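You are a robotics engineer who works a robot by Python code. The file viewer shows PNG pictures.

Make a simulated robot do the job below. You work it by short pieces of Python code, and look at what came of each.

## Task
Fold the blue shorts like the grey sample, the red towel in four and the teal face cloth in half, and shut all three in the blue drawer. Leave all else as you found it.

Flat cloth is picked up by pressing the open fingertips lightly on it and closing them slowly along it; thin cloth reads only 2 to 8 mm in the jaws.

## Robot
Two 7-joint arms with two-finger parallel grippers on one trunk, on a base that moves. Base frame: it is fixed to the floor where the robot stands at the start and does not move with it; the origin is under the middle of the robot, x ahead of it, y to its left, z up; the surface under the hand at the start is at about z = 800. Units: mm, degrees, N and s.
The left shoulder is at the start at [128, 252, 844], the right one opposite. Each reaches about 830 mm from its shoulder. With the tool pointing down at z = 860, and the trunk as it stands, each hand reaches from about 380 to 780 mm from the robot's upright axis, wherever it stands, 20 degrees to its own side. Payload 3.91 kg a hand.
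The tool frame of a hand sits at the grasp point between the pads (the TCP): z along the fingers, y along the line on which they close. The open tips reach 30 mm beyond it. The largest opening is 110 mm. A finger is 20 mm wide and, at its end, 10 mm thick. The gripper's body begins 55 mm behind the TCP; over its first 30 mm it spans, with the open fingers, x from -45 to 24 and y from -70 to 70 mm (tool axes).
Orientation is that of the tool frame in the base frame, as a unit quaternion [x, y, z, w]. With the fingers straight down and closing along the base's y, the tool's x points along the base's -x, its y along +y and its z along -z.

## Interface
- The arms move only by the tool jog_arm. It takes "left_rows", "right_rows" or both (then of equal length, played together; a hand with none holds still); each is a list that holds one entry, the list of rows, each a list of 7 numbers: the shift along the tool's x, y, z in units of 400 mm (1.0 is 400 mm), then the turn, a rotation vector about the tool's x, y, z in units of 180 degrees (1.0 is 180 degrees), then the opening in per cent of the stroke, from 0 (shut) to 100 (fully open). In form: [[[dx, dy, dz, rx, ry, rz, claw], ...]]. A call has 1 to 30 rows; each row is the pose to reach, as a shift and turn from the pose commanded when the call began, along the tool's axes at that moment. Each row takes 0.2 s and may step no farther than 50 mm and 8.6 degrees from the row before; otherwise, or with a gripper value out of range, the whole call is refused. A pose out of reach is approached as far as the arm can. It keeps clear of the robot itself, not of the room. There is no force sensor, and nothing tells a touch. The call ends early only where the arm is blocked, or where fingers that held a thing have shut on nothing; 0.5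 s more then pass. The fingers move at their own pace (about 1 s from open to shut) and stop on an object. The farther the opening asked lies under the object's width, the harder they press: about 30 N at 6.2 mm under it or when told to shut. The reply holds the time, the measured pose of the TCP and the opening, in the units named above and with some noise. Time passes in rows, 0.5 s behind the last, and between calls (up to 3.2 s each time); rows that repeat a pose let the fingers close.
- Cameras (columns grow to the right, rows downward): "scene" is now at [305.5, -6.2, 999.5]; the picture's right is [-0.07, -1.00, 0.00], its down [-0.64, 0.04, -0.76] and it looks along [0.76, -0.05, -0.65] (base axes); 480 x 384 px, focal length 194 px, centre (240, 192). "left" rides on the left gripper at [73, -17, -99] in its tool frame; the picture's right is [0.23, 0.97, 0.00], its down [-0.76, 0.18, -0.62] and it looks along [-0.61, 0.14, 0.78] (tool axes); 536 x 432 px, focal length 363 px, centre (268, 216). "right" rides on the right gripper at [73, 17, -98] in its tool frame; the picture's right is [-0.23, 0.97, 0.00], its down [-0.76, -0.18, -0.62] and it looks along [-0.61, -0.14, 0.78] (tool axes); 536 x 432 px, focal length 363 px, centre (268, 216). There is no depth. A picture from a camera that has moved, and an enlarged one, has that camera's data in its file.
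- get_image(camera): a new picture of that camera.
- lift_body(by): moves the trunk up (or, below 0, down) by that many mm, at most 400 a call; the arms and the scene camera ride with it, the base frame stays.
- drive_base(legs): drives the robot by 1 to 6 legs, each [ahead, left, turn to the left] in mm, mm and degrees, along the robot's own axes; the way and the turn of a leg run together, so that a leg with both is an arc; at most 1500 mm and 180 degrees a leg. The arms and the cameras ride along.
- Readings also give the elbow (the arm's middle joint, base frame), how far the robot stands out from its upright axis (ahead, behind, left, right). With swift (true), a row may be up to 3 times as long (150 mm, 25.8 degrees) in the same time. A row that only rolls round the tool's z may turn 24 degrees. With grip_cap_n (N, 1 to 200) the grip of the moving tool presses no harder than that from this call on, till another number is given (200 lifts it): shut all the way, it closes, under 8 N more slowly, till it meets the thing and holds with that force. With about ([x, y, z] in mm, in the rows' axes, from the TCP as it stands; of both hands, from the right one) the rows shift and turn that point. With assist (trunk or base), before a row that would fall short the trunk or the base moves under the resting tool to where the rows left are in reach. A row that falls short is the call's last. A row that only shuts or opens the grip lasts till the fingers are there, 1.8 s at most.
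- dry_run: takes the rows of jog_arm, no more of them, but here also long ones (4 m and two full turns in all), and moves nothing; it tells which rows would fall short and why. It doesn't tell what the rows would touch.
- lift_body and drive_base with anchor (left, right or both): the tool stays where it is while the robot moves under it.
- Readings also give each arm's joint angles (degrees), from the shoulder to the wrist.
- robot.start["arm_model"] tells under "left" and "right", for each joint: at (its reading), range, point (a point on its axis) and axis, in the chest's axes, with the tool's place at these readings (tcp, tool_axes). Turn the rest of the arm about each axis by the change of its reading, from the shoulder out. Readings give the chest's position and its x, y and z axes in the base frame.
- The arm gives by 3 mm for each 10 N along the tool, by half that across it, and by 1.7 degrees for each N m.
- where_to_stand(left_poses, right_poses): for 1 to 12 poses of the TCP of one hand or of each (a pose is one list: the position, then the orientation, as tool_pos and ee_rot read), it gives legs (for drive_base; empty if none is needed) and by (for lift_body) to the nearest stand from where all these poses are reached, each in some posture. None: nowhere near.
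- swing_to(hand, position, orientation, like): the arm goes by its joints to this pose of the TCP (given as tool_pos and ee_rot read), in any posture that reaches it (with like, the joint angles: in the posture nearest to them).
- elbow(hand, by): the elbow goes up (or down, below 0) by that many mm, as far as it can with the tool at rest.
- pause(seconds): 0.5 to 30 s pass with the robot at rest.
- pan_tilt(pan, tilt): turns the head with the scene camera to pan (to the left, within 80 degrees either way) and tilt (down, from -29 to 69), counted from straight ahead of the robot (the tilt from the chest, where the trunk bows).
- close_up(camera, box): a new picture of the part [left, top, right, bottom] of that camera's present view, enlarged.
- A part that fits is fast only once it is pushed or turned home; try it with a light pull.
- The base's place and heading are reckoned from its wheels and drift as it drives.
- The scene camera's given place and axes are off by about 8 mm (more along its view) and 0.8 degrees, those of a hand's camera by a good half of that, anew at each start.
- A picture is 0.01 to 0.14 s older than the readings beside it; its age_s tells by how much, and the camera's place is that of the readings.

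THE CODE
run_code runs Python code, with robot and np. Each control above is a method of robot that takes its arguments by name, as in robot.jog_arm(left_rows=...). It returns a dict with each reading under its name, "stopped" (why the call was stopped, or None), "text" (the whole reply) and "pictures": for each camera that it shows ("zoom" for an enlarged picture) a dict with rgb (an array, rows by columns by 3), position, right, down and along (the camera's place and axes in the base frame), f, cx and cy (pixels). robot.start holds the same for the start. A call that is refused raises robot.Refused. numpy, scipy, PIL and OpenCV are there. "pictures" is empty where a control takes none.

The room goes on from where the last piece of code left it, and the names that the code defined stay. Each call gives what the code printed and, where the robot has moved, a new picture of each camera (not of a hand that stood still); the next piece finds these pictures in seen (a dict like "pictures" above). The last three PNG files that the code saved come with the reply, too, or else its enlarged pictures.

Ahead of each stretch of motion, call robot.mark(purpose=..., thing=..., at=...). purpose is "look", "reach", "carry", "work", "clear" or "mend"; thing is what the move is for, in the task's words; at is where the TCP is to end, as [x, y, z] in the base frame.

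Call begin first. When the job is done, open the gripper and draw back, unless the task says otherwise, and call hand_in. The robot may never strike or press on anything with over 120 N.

Request:
begin()

```text
The code runs in /workdir/runs/start0.
t: 0.0
left_tool_pos: [572.8, 83.7, 971.5]
left_ee_rot: [0.0, 1.0, 0.004, 0.0]
left_opening: 109.8
left_joint angles: [166.0, 13.6, -83.0, 65.0, 113.7, -115.4, 58.5]
left_elbow: [407.0, 300.9, 1021.0]
right_tool_pos: [467.4, -291.5, 978.6]
right_ee_rot: [0.001, 1.0, -0.002, -0.003]
right_opening: 109.8
right_joint angles: [28.6, 138.5, 44.7, 96.4, 139.3, -100.5, 37.5]
right_elbow: [219.2, -457.1, 1092.1]
trunk travel left (down, up): [-113.0, 402.0]
robot x, y, heading: [0.8, 3.8, 0.2]
stands out: [620.0, 320.0, 370.0, 540.0]
chest position: [113.8, -0.2, 857.8]
chest axes: [[0.717, 0.0, -0.6971], [0.0, 1.0, 0.0], [0.6971, 0.0, 0.717]]
head pan, tilt: [-3.8, 40.2]
at 0 s; pictures: scene, right, left
```

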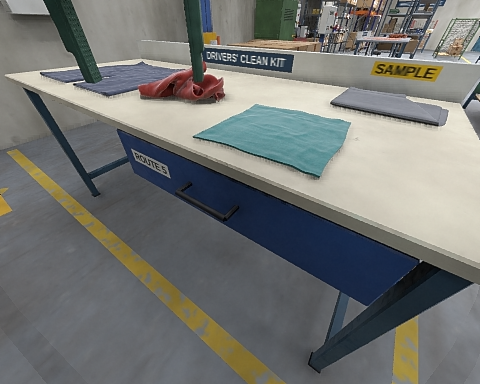

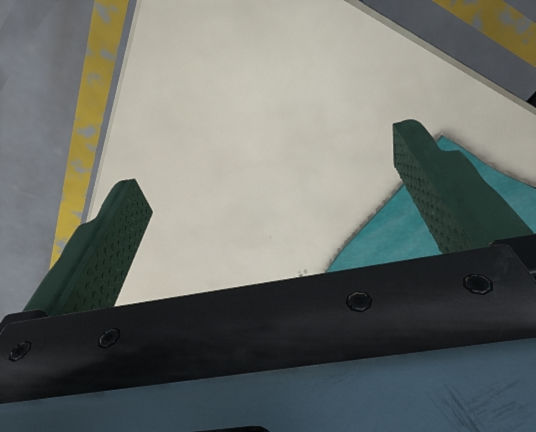

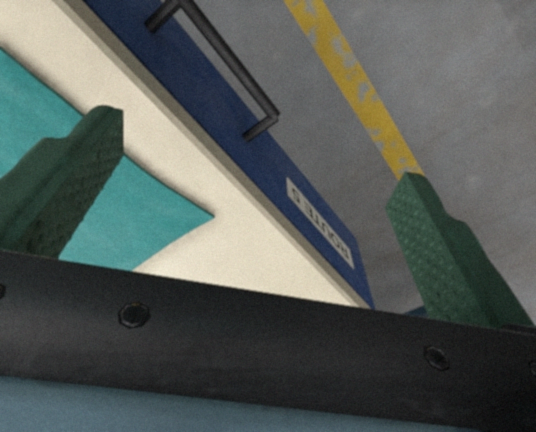

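```python
import numpy as np, json
s=robot.start
for k,v in s.items():
    if k not in('pictures','text'): print(k, v)
for k,p in s['pictures'].items():
    print(k,{a:(b if a!='rgb' else b.shape) for a,b in p.items()})
print([m for m in dir(robot) if not m.startswith('_')])
```

```text
stopped None
t 0.0
left_tool_pos [572.8, 83.7, 971.5]
left_ee_rot [0.0, 1.0, 0.004, 0.0]
left_opening 109.8
left_joint angles [166.0, 13.6, -83.0, 65.0, 113.7, -115.4, 58.5]
left_elbow [407.0, 300.9, 1021.0]
right_tool_pos [467.4, -291.5, 978.6]
right_ee_rot [0.001, 1.0, -0.002, -0.003]
right_opening 109.8
right_joint angles [28.6, 138.5, 44.7, 96.4, 139.3, -100.5, 37.5]
right_elbow [219.2, -457.1, 1092.1]
trunk travel left (down, up) [-113.0, 402.0]
robot x, y, heading [0.8, 3.8, 0.2]
stands out [620.0, 320.0, 370.0, 540.0]
chest position [113.8, -0.2, 857.8]
chest axes [[0.717, 0.0, -0.6971], [0.0, 1.0, 0.0], [0.6971, 0.0, 0.717]]
head pan, tilt [-3.8, 40.2]
arm_model {'left': {'at': [165.96, 13.6, -83.04, 64.96, 113.67, -115.39, 58.51], 'range': [[-66.0, 170.0], [-23.0, 147.0], [-147.0, 147.0], [2.0, 144.0], [-164.0, 164.0], [-115.0, 115.0], [-172.0, 172.0]], 'point': [[20.0, 182.0, 0.0], [20.0, 252.0, 0.0], [43.5, 275.5, 94.1], [96.6, 301.3, 321.5], [108.2, 243.8, 405.9], [117.5, 82.0, 537.7], [155.8, 82.5, 498.2]], 'axis': [[0.0, -1.0, 0.0], [-0.9701, 0.0, 0.2426], [-0.2358, -0.2352, -0.9429], [0.9699, -0.1177, -0.2132], [-0.0446, 0.7746, -0.6309], [-0.6087, -0.5218, -0.5977], [-0.6965, -0.0094, 0.7175]], 'slides': [False, False, False, False, False, False, False], 'tcp': [249.9, 83.8, 401.3], 'tool_axes': [[-0.7175, 0.0006, -0.6965], [-0.0061, 1.0, 0.0071], [0.6965, 0.0094, -0.7175]]}, 'right': {'at': [28.64, 138.49, 44.73, 96.41, 139.32, -100.5, 37.48], 'range': [[-66.0, 170.0], [-23.0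, 147.0], [-147.0, 147.0], [2.0, 144.0], [-164.0, 164.0], [-115.0, 115.0], [-172.0, 172.0]], 'point': [[20.0, -182.0, 0.0], [20.0, -252.0, 0.0], [-15.8, -318.2, 65.6], [-87.4, -456.7, 241.2], [-53.8, -416.0, 329.4], [37.6, -291.1, 469.7], [75.7, -291.3, 430.1]], 'axis': [[0.0, -1.0, 0.0], [-0.8777, 0.0, -0.4793], [-0.3589, -0.6627, 0.6573], [-0.8433, 0.532, 0.0759], [0.4376, 0.5977, 0.6717], [0.4362, -0.7944, 0.4227], [0.6933, -0.0027, -0.7206]], 'slides': [False, False, False, False, False, False, False], 'tcp': [169.3, -291.6, 332.8], 'tool_axes': [[-0.7206, 0.0014, -0.6934], [0.0029, 1.0, -0.001], [0.6933, -0.0027, -0.7206]]}}
scene {'position': array([305.5,  -6.2, 999.5]), 'right': array([-0.0663, -0.9978,  0.    ]), 'down': array([-0.644 ,  0.0428, -0.7638]), 'along': array([ 0.7622, -0.0506, -0.6454]), 'f': 194.2, 'cx': 240.0, 'cy': 192.0, 'age_s': 0.03, 'rgb': (384, 480, 3)}
right {'position': array([ 395.4, -274.2, 1077.2]), 'right': array([ 0.2293,  0.9733, -0.0025]), 'down': array([ 0.7644, -0.1786,  0.6195]), 'along': array([ 0.6026, -0.1439, -0.785 ]), 'f': 363.0, 'cx': 268.0, 'cy': 216.0, 'age_s': 0.027, 'rgb': (432, 536, 3)}
left {'position': array([ 499.6,   65.3, 1070.1]), 'right': array([-0.2258,  0.9741,  0.0106]), 'down': array([0.7621, 0.1699, 0.6248]), 'along': array([ 0.6068,  0.1492, -0.7807]), 'f': 363.0, 'cx': 268.0, 'cy': 216.0, 'age_s': 0.043, 'rgb': (432, 536, 3)}
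['Refused', 'start']
at 0 s; pictures: none, as the robot has not moved
```

```python
from PIL import Image
import cv2
def save(p,name,scale=1):
    im=Image.fromarray(p['rgb'])
    if scale!=1: im=im.resize((int(im.width*scale),int(im.height*scale)),Image.LANCZOS)
    im.save(name)
def ray(p,u,v):
    d=np.array(p['along'])+np.array(p['right'])*(u-p['cx'])/p['f']+np.array(p['down'])*(v-p['cy'])/p['f']
    return np.array(p['position'],float),d
def onz(p,u,v,z=800):
    o,d=ray(p,u,v); return o+d*(z-o[2])/d[2]
def proj(p,P):
    d=np.array(P,float)-np.array(p['position'])
    a=d@np.array(p['along'])
    return np.array([p['cx']+p['f']*(d@np.array(p['right']))/a,p['cy']+p['f']*(d@np.array(p['down']))/a])
def zoom(cam,box,name=None,scale=1):
    r=robot.close_up(camera=cam,box=box)
    p=r['pictures']['zoom']
    if name: save(p,name,scale)
    return p
z1=zoom('scene',[320,65,460,145],'z1.png')
z2=zoom('scene',[25,45,235,115],'z2.png')
z3=zoom('scene',[100,90,380,260],'z3.png')
for z in (z1,z2,z3): print({a:(b if a!='rgb' else b.shape) for a,b in z.items()})
```

```text
{'position': array([305.5,  -6.2, 999.5]), 'right': array([-0.0663, -0.9978,  0.    ]), 'down': array([-0.644 ,  0.0428, -0.7638]), 'along': array([ 0.7622, -0.0506, -0.6454]), 'f': 665.8, 'cx': -274.3, 'cy': 490.3, 'age_s': 0.03, 'rgb': (384, 480, 3)}
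{'position': array([305.5,  -6.2, 999.5]), 'right': array([-0.0663, -0.9978,  0.    ]), 'down': array([-0.644 ,  0.0428, -0.7638]), 'along': array([ 0.7622, -0.0506, -0.6454]), 'f': 443.9, 'cx': 491.4, 'cy': 438.9, 'age_s': 0.03, 'rgb': (384, 480, 3)}
{'position': array([305.5,  -6.2, 999.5]), 'right': array([-0.0663, -0.9978,  0.    ]), 'down': array([-0.644 ,  0.0428, -0.7638]), 'along': array([ 0.7622, -0.0506, -0.6454]), 'f': 332.9, 'cx': 240.0, 'cy': 221.1, 'age_s': 0.03, 'rgb': (384, 480, 3)}
at 0 s; pictures: z1.png, z2.png, z3.png
```

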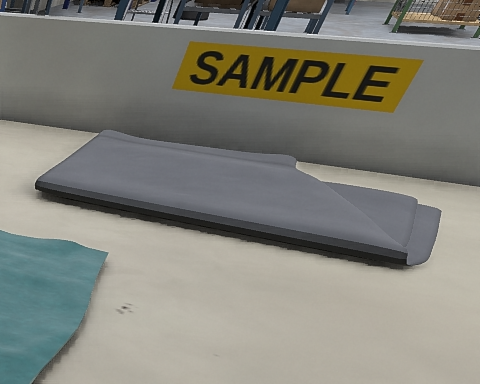

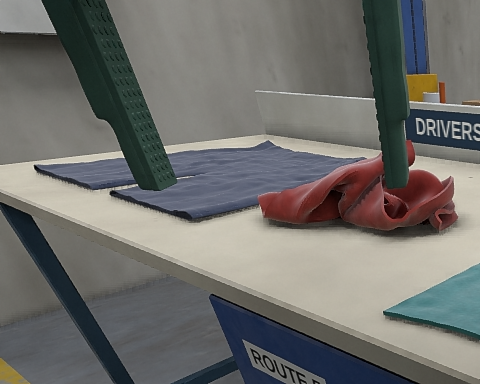

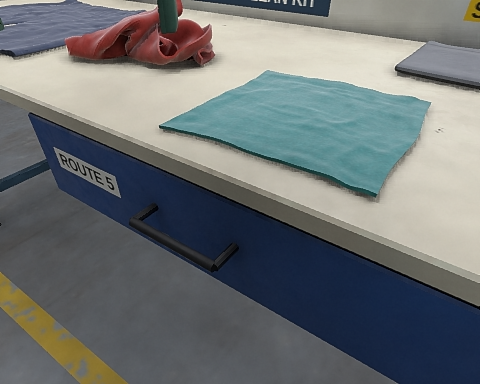

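```python
S=s['pictures']
def tri(obs):
    A=np.zeros((3,3));b=np.zeros(3)
    for p,u,v in obs:
        o,d=ray(p,u,v);d=d/np.linalg.norm(d);M=np.eye(3)-np.outer(d,d);A+=M;b+=M@o
    X=np.linalg.solve(A,b)
    return X,[np.round(proj(p,X)-[u,v],1) for p,u,v in obs]
print('teal corner',tri([(z3,160,126),(S['left'],214,214)]))
print('teal corner2',tri([(z3,378,194),(S['right'],441,135)]))
print('handle',tri([(z3,216,269),(S['left'],184,-3)]), tri([(z3,131,223),(S['left'],276,118)]))
for n,(p,u,v) in dict(tl=(S['scene'],5,75),tr=(S['scene'],479,266),t1=(z3,160,126),t2=(z3,378,194),t3=(z3,431,102),t4=(z3,267,70),bk=(z2,265,134),bkr=(S['scene'],461,104),
   s1=(z1,35,188),s2=(z1,408,265),s3=(z1,440,210),s4=(z1,105,131),sh1=(z2,34,167),sh2=(z2,92,189),sh3=(z2,110,194),sh4=(z2,193,218),sh5=(z2,270,142),sh6=(z2,365,159),cr=(z2,205,175),tw1=(z2,262,220),tw2=(z2,450,230)).items():
    print(n,onz(p,u,v).round())
save(S['scene'],'a.png',2.5)
```

```text
teal corner (array([698.01329761,  66.17464045, 825.151519  ]), [array([-0.1,  0. ]), array([-0.2,  0. ])])
teal corner2 (array([ 561.94654892, -163.59023292,  803.09546353]), [array([3.2, 5. ]), array([4.5, 5.6])])
handle (array([562.17426817,   7.06653191, 710.62686316]), [array([-2.4,  0.9]), array([-3.5,  0.2])]) (array([647.0520348 , 113.25732117, 715.51512786]), [array([ 1.1, -0.3]), array([ 1.4, -0.2])])
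tl [1631. 1212.  800.]
tr [ 398. -275.  800.]
t1 [755.  76. 800.]
t2 [ 575. -166.  800.]
t3 [ 817. -348.  800.]
t4 [1006. -107.  800.]
bk [2351.  702.  800.]
bkr [ 958. -810.  800.]
s1 [ 990. -363.  800.]
s2 [ 776. -567.  800.]
s3 [ 898. -708.  800.]
s4 [1222. -556.  800.]
sh1 [1682. 1063.  800.]
sh2 [1402.  756.  800.]
sh3 [1351.  691.  800.]
sh4 [1153.  444.  800.]
sh5 [2124.  614.  800.]
sh6 [1751.  245.  800.]
cr [1544.  586.  800.]
tw1 [1132.  323.  800.]
tw2 [1053.    9.  800.]
at 0 s; pictures: a.png
```

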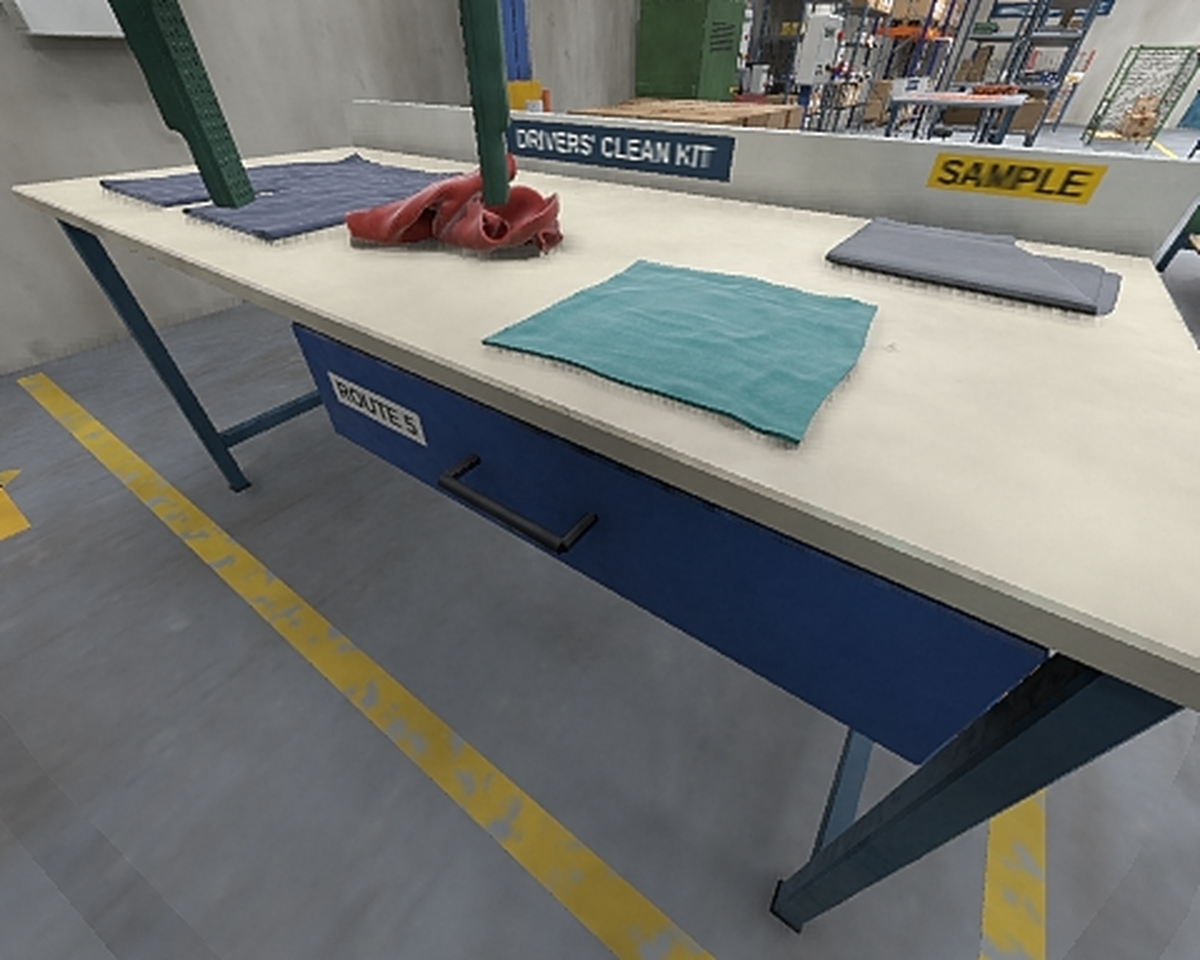

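```python
def show(r):
    for k,v in r.items():
        if k not in('pictures','text'): print(k, v)
robot.mark(purpose="look",thing="grey sample, blue shorts, red towel and teal face cloth",at=[570,80,1350])
r=robot.lift_body(by=380)
show(r)
```

```text
stopped None
t 5.3
left_tool_pos [548.6, 83.7, 1392.2]
left_ee_rot [0.0, 0.999, 0.004, 0.037]
left_opening 109.8
left_joint angles [137.4, -5.0, -98.1, 21.8, 111.8, -114.7, 29.2]
left_elbow [293.0, 193.0, 1426.0]
right_tool_pos [467.5, -291.6, 1356.3]
right_ee_rot [0.0, 1.0, -0.001, -0.003]
right_opening 109.8
right_joint angles [-21.0, 146.6, 49.6, 75.1, 133.5, -100.4, 28.8]
right_elbow [197.0, -415.9, 1473.0]
trunk travel left (down, up) [-493.0, 22.0]
robot x, y, heading [0.8, 3.8, 0.2]
stands out [590.0, 280.0, 310.0, 500.0]
chest position [1.2, -0.2, 1244.7]
chest axes [[0.9771, 0.0, -0.2128], [0.0, 1.0, 0.0001], [0.2128, -0.0001, 0.9771]]
head pan, tilt [-3.8, 40.2]
the left hand was carried 24.0 mm aside
at 5 s; pictures: scene, right, left
```

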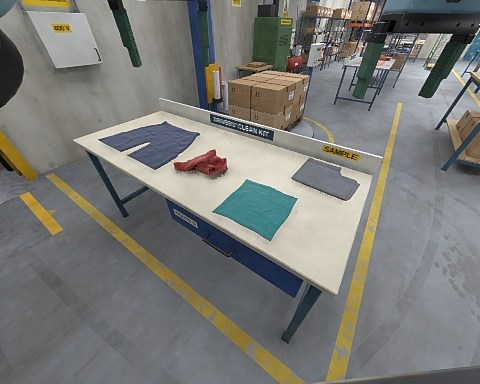

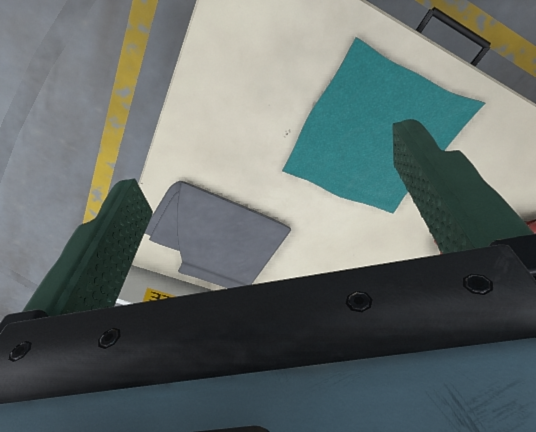

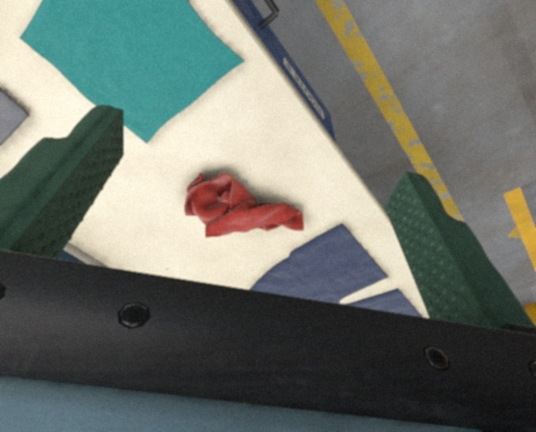

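```python
V1=dict(seen)
for k,p in seen.items(): print(k,{a:(b if a!='rgb' else b.shape) for a,b in p.items()})
zs=zoom('scene',[285,145,370,213],'z1.png',2)
zr=zoom('right',[135,165,305,301],'z2.png',2)
zsh=zoom('scene',[92,105,212,185],'z3.png',2)
```

```text
scene {'position': array([ 131.7,   -6.4, 1425.5]), 'right': array([-6.630e-02, -9.978e-01, -1.000e-04]), 'down': array([-0.6437,  0.0429, -0.764 ]), 'along': array([ 0.7624, -0.0506, -0.6452]), 'f': 194.2, 'cx': 240.0, 'cy': 192.0, 'age_s': 0.022, 'rgb': (384, 480, 3)}
right {'position': array([ 395.7, -274.6, 1455.4]), 'right': array([ 0.2289,  0.9734, -0.0016]), 'down': array([ 0.766 , -0.1791,  0.6175]), 'along': array([ 0.6008, -0.1425, -0.7866]), 'f': 363.0, 'cx': 268.0, 'cy': 216.0, 'age_s': 0.018, 'rgb': (432, 536, 3)}
left {'position': array([ 468.2,   65.4, 1485.5]), 'right': array([-0.2258,  0.9742, -0.0072]), 'down': array([0.7141, 0.1705, 0.679 ]), 'along': array([ 0.6627,  0.1482, -0.7341]), 'f': 363.0, 'cx': 268.0, 'cy': 216.0, 'age_s': 0.034, 'rgb': (432, 536, 3)}
at 5 s; pictures: z1.png, z2.png, z3.png
```

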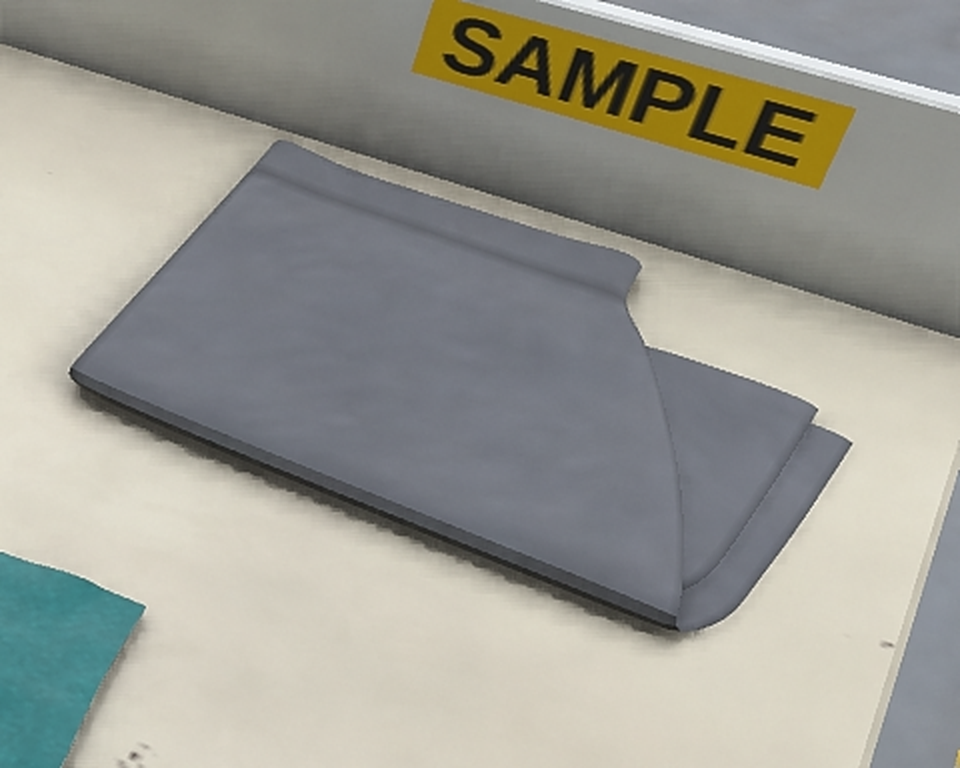

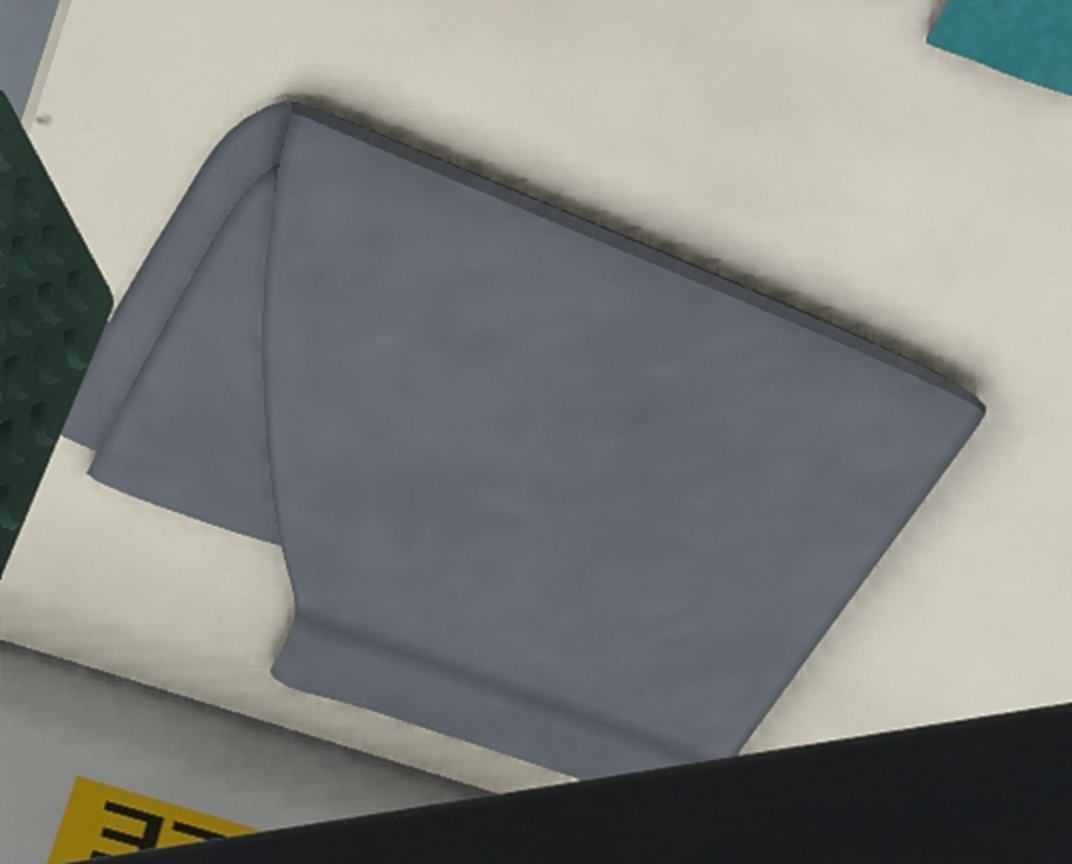

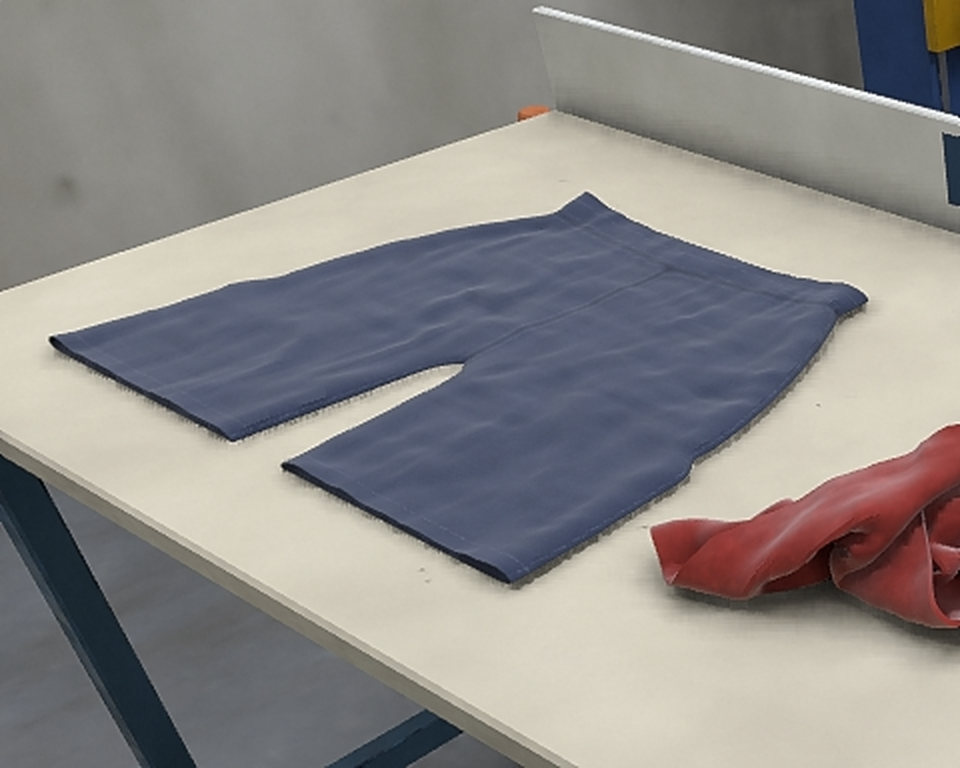

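```python
print('teal far right',tri([(zs,146/2,606/2),(zr,927/2,41/2),(z1,107,252)]))
print('teal NL',tri([(z3,160,126),(V1['right'],485,102),(V1['left'],244,61),(S['left'],214,214)]))
print('teal NR',tri([(z3,378,194),(V1['right'],357,37),(S['right'],441,135)]))
print('spot',tri([(zs,887/2,644/2),(zr,43/2,120/2)]))
print('sample top L',tri([(zs,70/2,372/2),(zr,986/2,408/2),(z1,35,183)]))
print('sample leg1',tri([(zs,818/2,409/2),(zr,88/2,473/2),(z1,417,200)]))
print('sample waist',tri([(zs,640/2,264/2),(zr,271/2,672/2),(z1,296,158)]))
print('shorts hem',tri([(zsh,512/2,583/2),(V1['left'],343,223),(z2,193,218)]))
```

```text
teal far right (array([ 787.001499  , -329.58521352,  810.11857622]), [array([8.1, 3.8]), array([12.3,  6.4]), array([1.6, 2.2])])
teal NL (array([720.08247406,  66.06128363, 806.48126989]), [array([4.1, 6.4]), array([ 7.9, -3.9]), array([-4. ,  1.7]), array([-1.4,  5.7])])
teal NR (array([ 562.39351107, -163.87295971,  802.76101533]), [array([3.2, 5. ]), array([ 0.3, -0.2]), array([4. , 5.9])])
spot (array([ 749.15436765, -628.87392863,  806.12780481]), [array([7.9, 3. ]), array([8.8, 3.7])])
sample top L (array([ 942.35482537, -339.03668319,  816.19038908]), [array([7.7, 4.1]), array([12.7,  6.8]), array([1.7, 2.2])])
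sample leg1 (array([ 899.48986143, -680.18228283,  809.51686257]), [array([7.1, 4.3]), array([8.4, 4.6]), array([ 0.3, -0.6])])
sample waist (array([1013.30991146, -647.93355198,  816.45855377]), [array([7.1, 3.8]), array([10.9,  6. ]), array([2.2, 0.9])])
shorts hem (array([1046.69120806,  389.46675648,  827.68465332]), [array([3.1, 4.3]), array([0.4, 1.6]), array([-2.1, -1.9])])
at 5 s; pictures: none, as the robot has not moved
```

```python
TH=np.radians(-39.0)
def mk(th):
    return np.array([np.cos(th),np.sin(th),0]),np.array([-np.sin(th),np.cos(th),0])
N,U=mk(TH)
def top(p,n0,n1,u0,u1,z=803,sc=1.0,grid=50,NU=None):
    Nn,Uu=NU if NU else (N,U)
    H=int((n1-n0)*sc);W=int((u1-u0)*sc)
    nn=n1-(np.arange(H)+.5)/sc; uu=u1-(np.arange(W)+.5)/sc
    P=nn[:,None,None]*Nn+uu[None,:,None]*Uu+np.array([0,0,z])
    d=P-np.array(p['position']);a=d@np.array(p['along'])
    mx=p['cx']+p['f']*(d@np.array(p['right']))/a-.5;my=p['cy']+p['f']*(d@np.array(p['down']))/a-.5
    mx[a<=0]=-10
    im=cv2.remap(p['rgb'],mx.astype('f4'),my.astype('f4'),cv2.INTER_CUBIC)
    if grid:
        ov=im.copy()
        for n in range(int(np.ceil(n0/grid))*grid,int(n1),grid):
            y=int((n1-n)*sc);cv2.line(ov,(0,y),(W,y),(255,255,0),1)
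        for u in range(int(np.ceil(u0/grid))*grid,int(u1),grid):
            x=int((u1-u)*sc);cv2.line(ov,(x,0),(x,H),(255,255,0),1)
        im=cv2.addWeighted(im,.7,ov,.3,0)
        for n in range(int(np.ceil(n0/grid))*grid,int(n1),grid):
            y=int((n1-n)*sc);cv2.putText(im,str(n),(2,y-2),0,.4,(255,0,255),1)
        for u in range(int(np.ceil(u0/grid))*grid,int(u1),grid):
            x=int((u1-u)*sc);cv2.putText(im,str(u),(x+2,H-4),0,.4,(255,0,255),1)
    return im
zall=zoom('scene',[65,60,395,324])
Image.fromarray(top(zall,400,1400,-200,2000,sc=.6,grid=100)).save('a.png')
Image.fromarray(top(zs,900,1250,-50,420,z=812,sc=2)).save('b.png')
Image.fromarray(top(zsh,500,1250,950,1800,sc=1.2)).save('c.png')
```

```text
at 5 s; pictures: a.png, b.png, c.png
```

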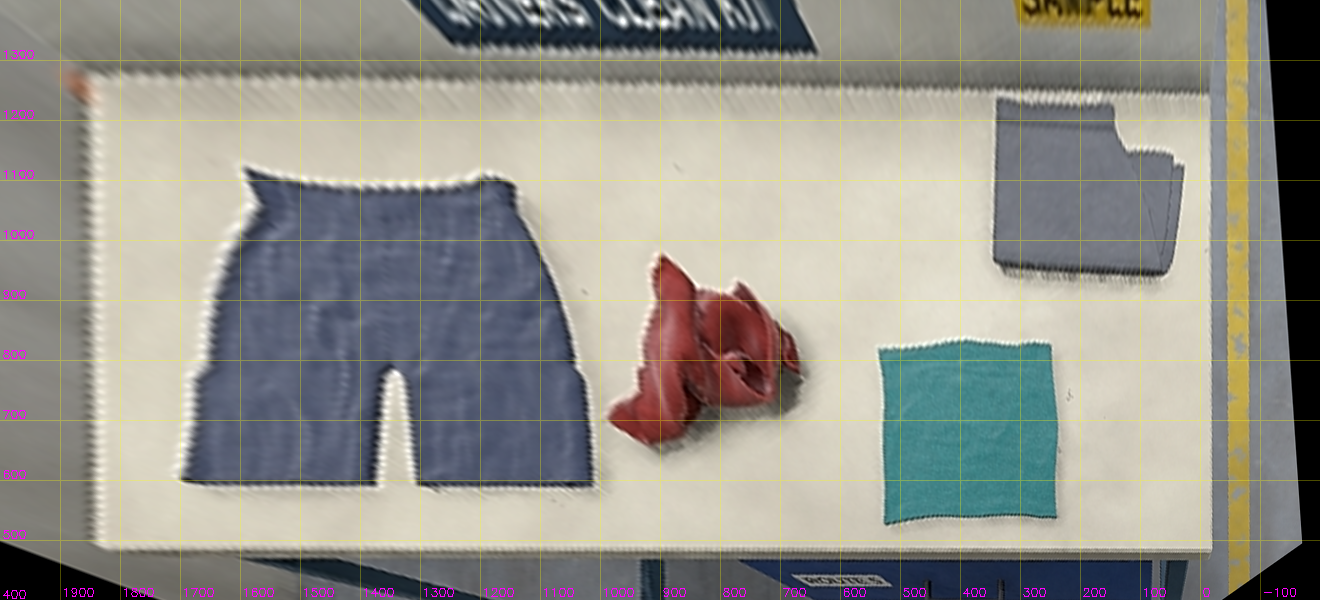

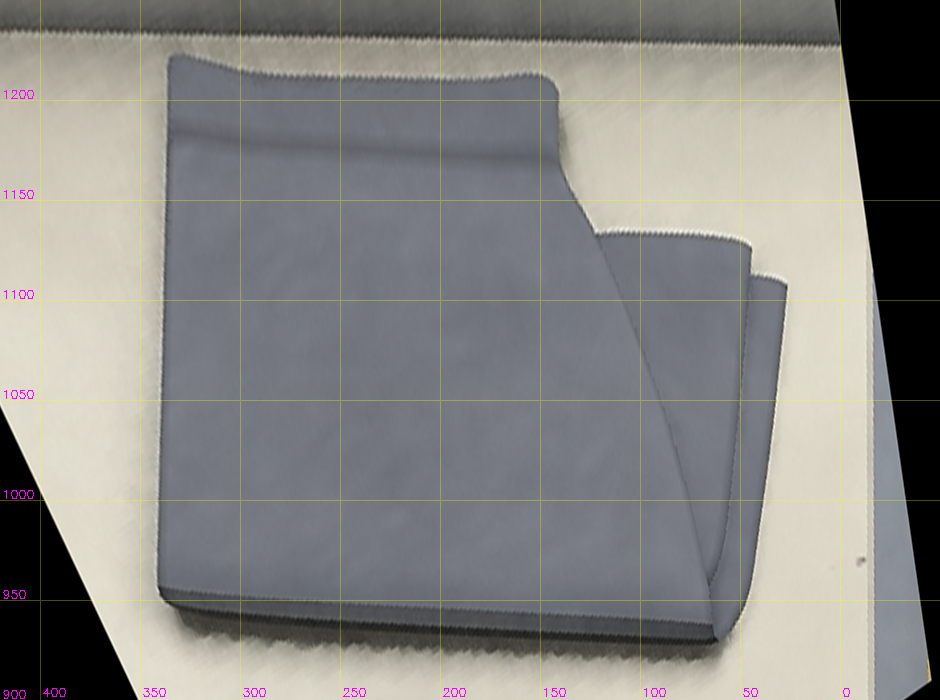

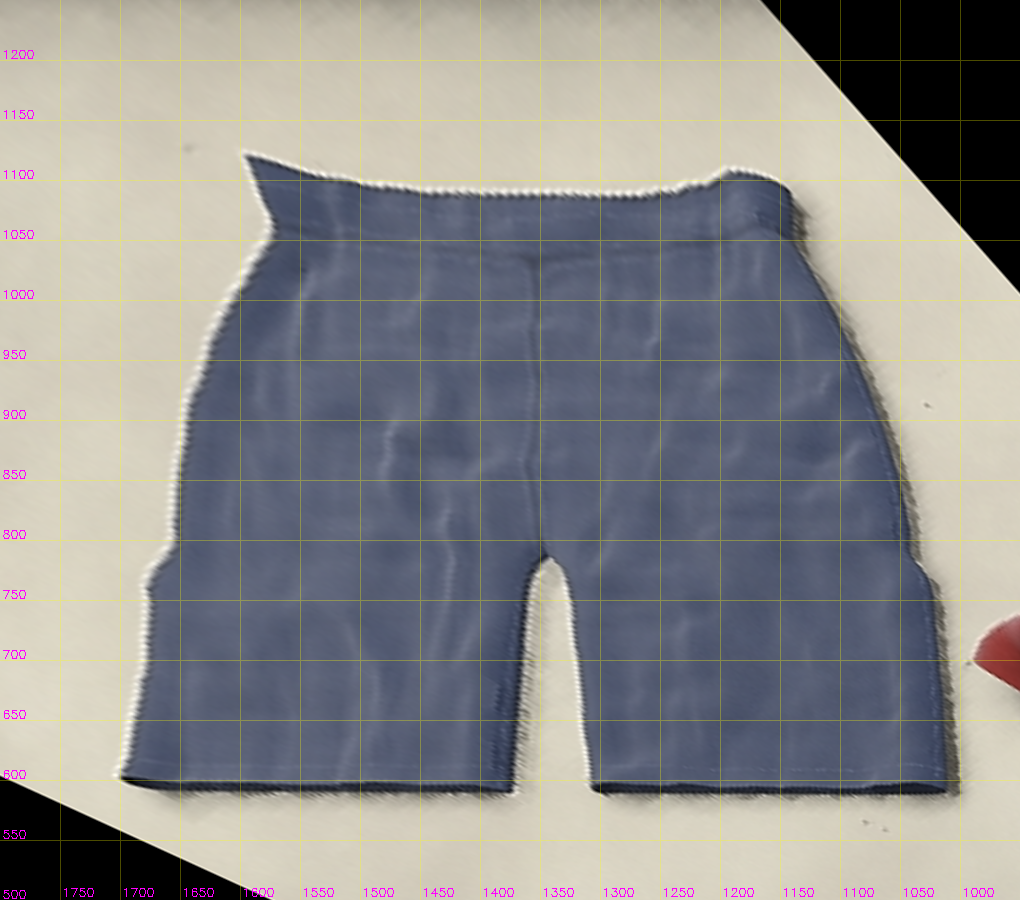

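```python
robot.mark(purpose="look",thing="the way along the bench to the blue shorts",at=[548,84,1392])
r=robot.pan_tilt(pan=35,tilt=62)
show(r)
p=r['pictures']['scene'] if 'scene' in r['pictures'] else robot.get_image(camera='scene')['pictures']['scene']
print({a:(b if a!='rgb' else b.shape) for a,b in p.items()})
V2=p
save(p,'a.png',2)
Image.fromarray(top(p,-700,900,-600,2400,z=0,sc=.4,grid=200)).save('b.png')
```

```text
stopped None
t 6.8
left_tool_pos [548.7, 84.0, 1393.5]
left_ee_rot [0.0, 0.999, 0.003, 0.037]
left_opening 109.8
left_joint angles [137.5, -5.1, -98.1, 21.6, 111.7, -114.7, 29.1]
left_elbow [292.1, 193.3, 1427.0]
right_tool_pos [468.0, -291.8, 1357.7]
right_ee_rot [0.0, 1.0, -0.001, -0.003]
right_opening 109.8
right_joint angles [-20.9, 146.7, 49.6, 75.0, 133.5, -100.5, 28.7]
right_elbow [196.0, -415.8, 1472.9]
trunk travel left (down, up) [-493.0, 22.0]
robot x, y, heading [0.8, 3.8, 0.2]
stands out [590.0, 280.0, 310.0, 500.0]
chest position [1.5, 0.0, 1244.7]
chest axes [[0.9771, 0.0, -0.2129], [0.0, 1.0, 0.0], [0.2129, 0.0, 0.9771]]
head pan, tilt [35.0, 62.0]
{'position': array([  96.1,   39.6, 1394.3]), 'right': array([ 0.5732, -0.8194,  0.    ]), 'down': array([-0.7237, -0.5062, -0.469 ]), 'along': array([ 0.3843,  0.2688, -0.8832]), 'f': 194.2, 'cx': 240.0, 'cy': 192.0, 'age_s': 0.036, 'rgb': (384, 480, 3)}
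at 7 s; pictures: scene, a.png, b.png
```

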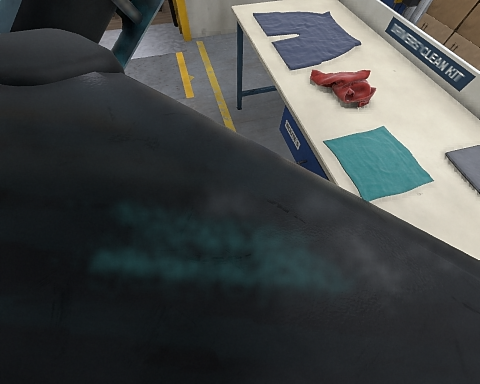

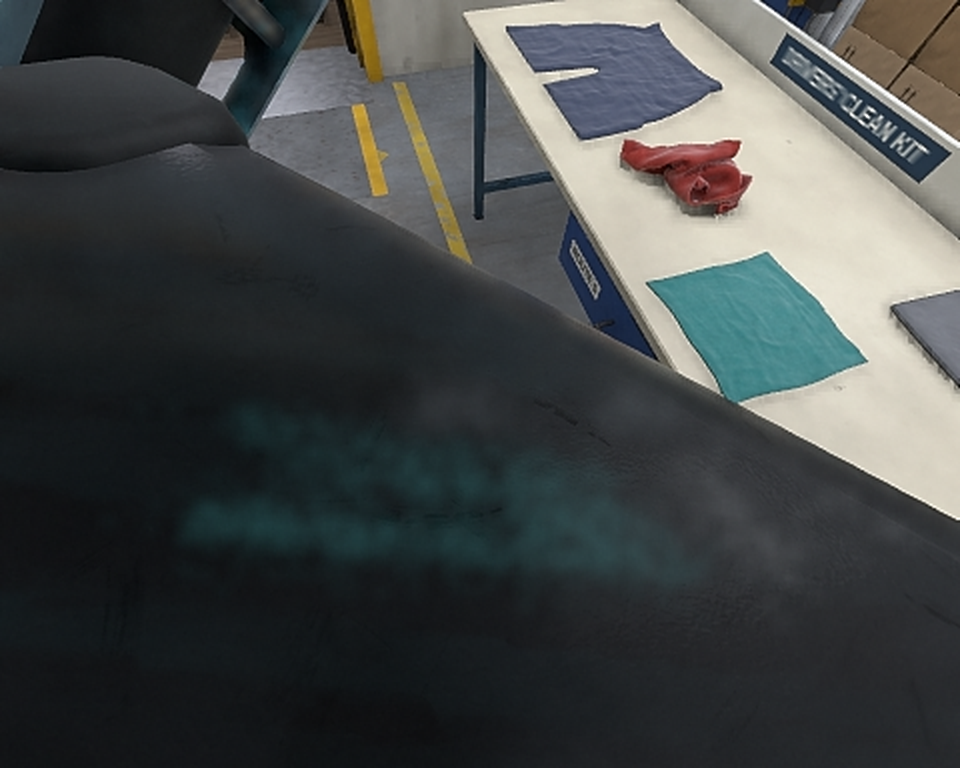

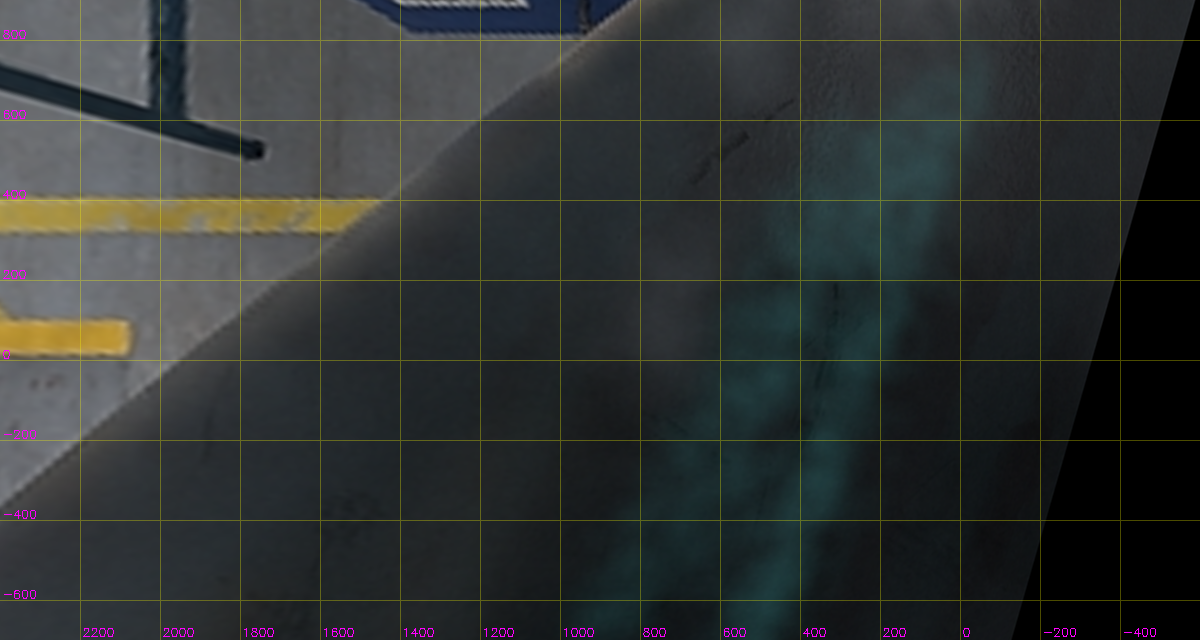

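```python
from scipy.spatial.transform import Rotation as R
from scipy.optimize import least_squares
AM=s['arm_model']
def fk(hand,q):
    m=AM[hand];Rm=np.eye(3);t=np.zeros(3);pts=[]
    for i in range(7):
        a=np.array(m['axis'][i]);a=a/np.linalg.norm(a);p=np.array(m['point'][i])
        pts.append(Rm@p+t)
        Ri=R.from_rotvec(a*np.radians(q[i]-m['at'][i])).as_matrix()
        t=Rm@(p-Ri@p)+t;Rm=Rm@Ri
    return Rm@np.array(m['tcp'])+t,Rm@np.array(m['tool_axes']).T,pts
C=np.array(r['chest axes']).T;c=np.array(r['chest position'])
for h in('left','right'):
    p_,R_,pts=fk(h,r[h+'_joint angles']);print(C@p_+c,r[h+'_tool_pos'],np.round([C@x+c for x in pts]))
def W(n,u,z): return n*N+u*U+np.array([0,0,z])
def NUZ(P): P=np.array(P,float);return np.array([P@N,P@U,P[2]])
def ori(yaw=0,tilt=0,roll=0):
    # yaw about vertical (bench frame, + to left), tilt: fingers point forward (about closing axis), roll: fingers point to the left
    R0=np.array([[-1,0,0],[0,1,0],[0,0,-1.]])
    return R.from_euler('z',np.degrees(TH)+yaw,degrees=True)*R.from_euler('y',-tilt,degrees=True)*R.from_euler('x',roll,degrees=True)*R.from_matrix(R0)
def pose(n,u,z,o): return list(map(float,W(n,u,z)))+list(map(float,o.as_quat()))
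def wts(L=None,Rr=None):
    kw={}
    if L: kw['left_poses']=L
    if Rr: kw['right_poses']=Rr
    x=robot.where_to_stand(**kw); print(x['text']); return x
x=wts([pose(1080,1160,830,ori()),pose(1080,1570,835,ori())],[pose(610,1030,830,ori()),pose(610,1680,835,ori())])
print({k:v for k,v in x.items() if k!='text'})
x=wts(None,[pose(1200,0,830,ori())])
x=wts(None,[pose(1500,0,830,ori())])
# chest edge
for (u,v) in [(250/2,145/2),(560/2,315/2),(959/2,520/2)]:
    o,d=ray(V2,u,v);print(o,d,np.degrees(np.arctan2(-d[2],d[0])))
o,d=ray(V1['scene'],400,377);print(o,d,np.degrees(np.arctan2(-d[2],d[0])))
```

```text
[ 548.67767489   83.93140481 1393.2961519 ] [548.7, 84.0, 1393.5] [[  21.  182. 1240.]
 [  21.  252. 1240.]
 [ 102.  243. 1298.]
 [ 292.  193. 1427.]
 [ 376.  176. 1484.]
 [ 534.   82. 1583.]
 [ 539.   83. 1528.]]
[ 467.80755409 -291.60798197 1357.54602711] [468.0, -291.8, 1357.7] [[  21. -182. 1240.]
 [  21. -252. 1240.]
 [  67. -307. 1310.]
 [ 196. -416. 1473.]
 [ 289. -390. 1511.]
 [ 469. -291. 1548.]
 [ 469. -291. 1493.]]
legs: None
by: None
{'stopped': None, 'legs': None, 'by': None, 'pictures': {}}
legs: [[525.0, -675.0, 0.0]]
by: 0.0
legs: [[600.0, -750.0, 0.0]]
by: -100.0
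[  96.1   39.6 1394.3] [ 0.49019161  1.06551421 -0.59460319] 50.49778777812395
[  96.1   39.6 1394.3] [ 0.63093054  0.18995294 -0.79988126] 51.73432098012371
[  96.1   39.6 1394.3] [ 0.83780051 -0.91898527 -1.04742245] 51.34477650580034
[ 131.7   -6.4 1425.5] [ 0.09457044 -0.83181267 -1.37308877] 86.06001897035891
at 7 s; pictures: scene
```

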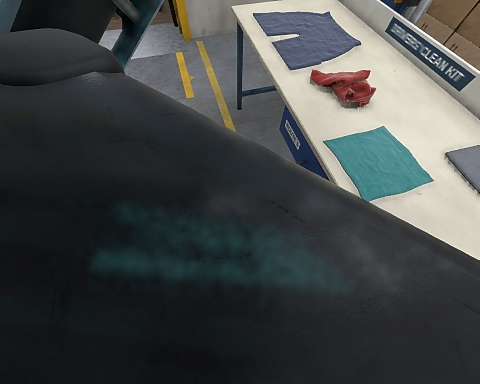

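```python
ST={}
def upd(r):
    for k,v in r.items():
        if k not in('pictures','text'): ST[k]=v
    if r.get('stopped'): print('STOPPED',r['stopped'])
    return r
upd(r)
def base_nu():
    x,y,h=ST['robot x, y, heading'];p=NUZ([x,y,0]);return np.array([p[0],p[1],h-np.degrees(TH)])
def legs_to(way):
    cur=base_nu();out=[]
    for w in way:
        d=np.array(w[:2])-cur[:2];a=np.radians(cur[2]);t=np.radians(w[2]-cur[2])
        ang=-(a+t/2);k=1 if abs(t)<1e-6 else (t/2)/np.sin(t/2)
        v=k*np.array([np.cos(ang)*d[0]-np.sin(ang)*d[1],np.sin(ang)*d[0]+np.cos(ang)*d[1]])
        out.append([float(round(v[0],1)),float(round(v[1],1)),float(round(np.degrees(t),2))]);cur=np.array(w,float)
    return out
def brief():
    print('t',ST['t'],'base',base_nu().round(1),'out',ST['stands out'],'chest',NUZ(ST['chest position']).round(),'bow',round(np.degrees(np.arcsin(-ST['chest axes'][0][2])),1),'travel',ST['trunk travel left (down, up)'])
    for h in('left','right'): print(' ',h,NUZ(ST[h+'_tool_pos']).round(1),'open',ST[h+'_opening'],'q',ST[h+'_joint angles'],'elb',NUZ(ST[h+'_elbow']).round())
def pic(cam): return robot.get_image(camera=cam)['pictures'][cam]
robot.mark(purpose="reach",thing="blue shorts",at=list(map(float,W(620,1200,1390))))
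lg=legs_to([(10,330,-15),(70,1280,-15)]);print(lg)
r=upd(robot.drive_base(legs=lg));brief()
r=upd(robot.pan_tilt(pan=10,tilt=40));brief()
V3=pic('scene')
z=zoom('scene',[110,80,350,272],'a.png',2)
Image.fromarray(top(z,450,1300,600,1900,sc=1)).save('b.png')
```

```text
[[83.0, 329.0, -54.2], [-187.9, 933.2, 0.0]]
t 18.5 base [  77.1 1257.8  -15.9] out [590.0, 280.0, 310.0, 500.0] chest [  78. 1254. 1245.] bow 12.3 travel [-493.0, 21.0]
  left [ 626.7 1185.4 1393.9] open 109.8 q [137.6, -5.1, -98.1, 21.6, 111.7, -114.7, 29.1] elb [ 410. 1361. 1427.]
  right [ 446.1  846.1 1358.1] open 109.8 q [-20.8, 146.6, 49.6, 75.0, 133.5, -100.6, 28.8] elb [ 151.  802. 1473.]
t 19.8 base [  77.1 1258.1  -15.9] out [590.0, 280.0, 310.0, 500.0] chest [  78. 1255. 1245.] bow 12.3 travel [-493.0, 21.0]
  left [ 626.8 1186.1 1394. ] open 109.8 q [137.6, -5.1, -98.1, 21.6, 111.7, -114.7, 29.1] elb [ 410. 1361. 1427.]
  right [ 446.2  847.1 1358.3] open 109.8 q [-20.8, 146.6, 49.6, 75.0, 133.5, -100.6, 28.8] elb [ 151.  802. 1473.]
at 20 s; pictures: scene, right, left, a.png, b.png
```

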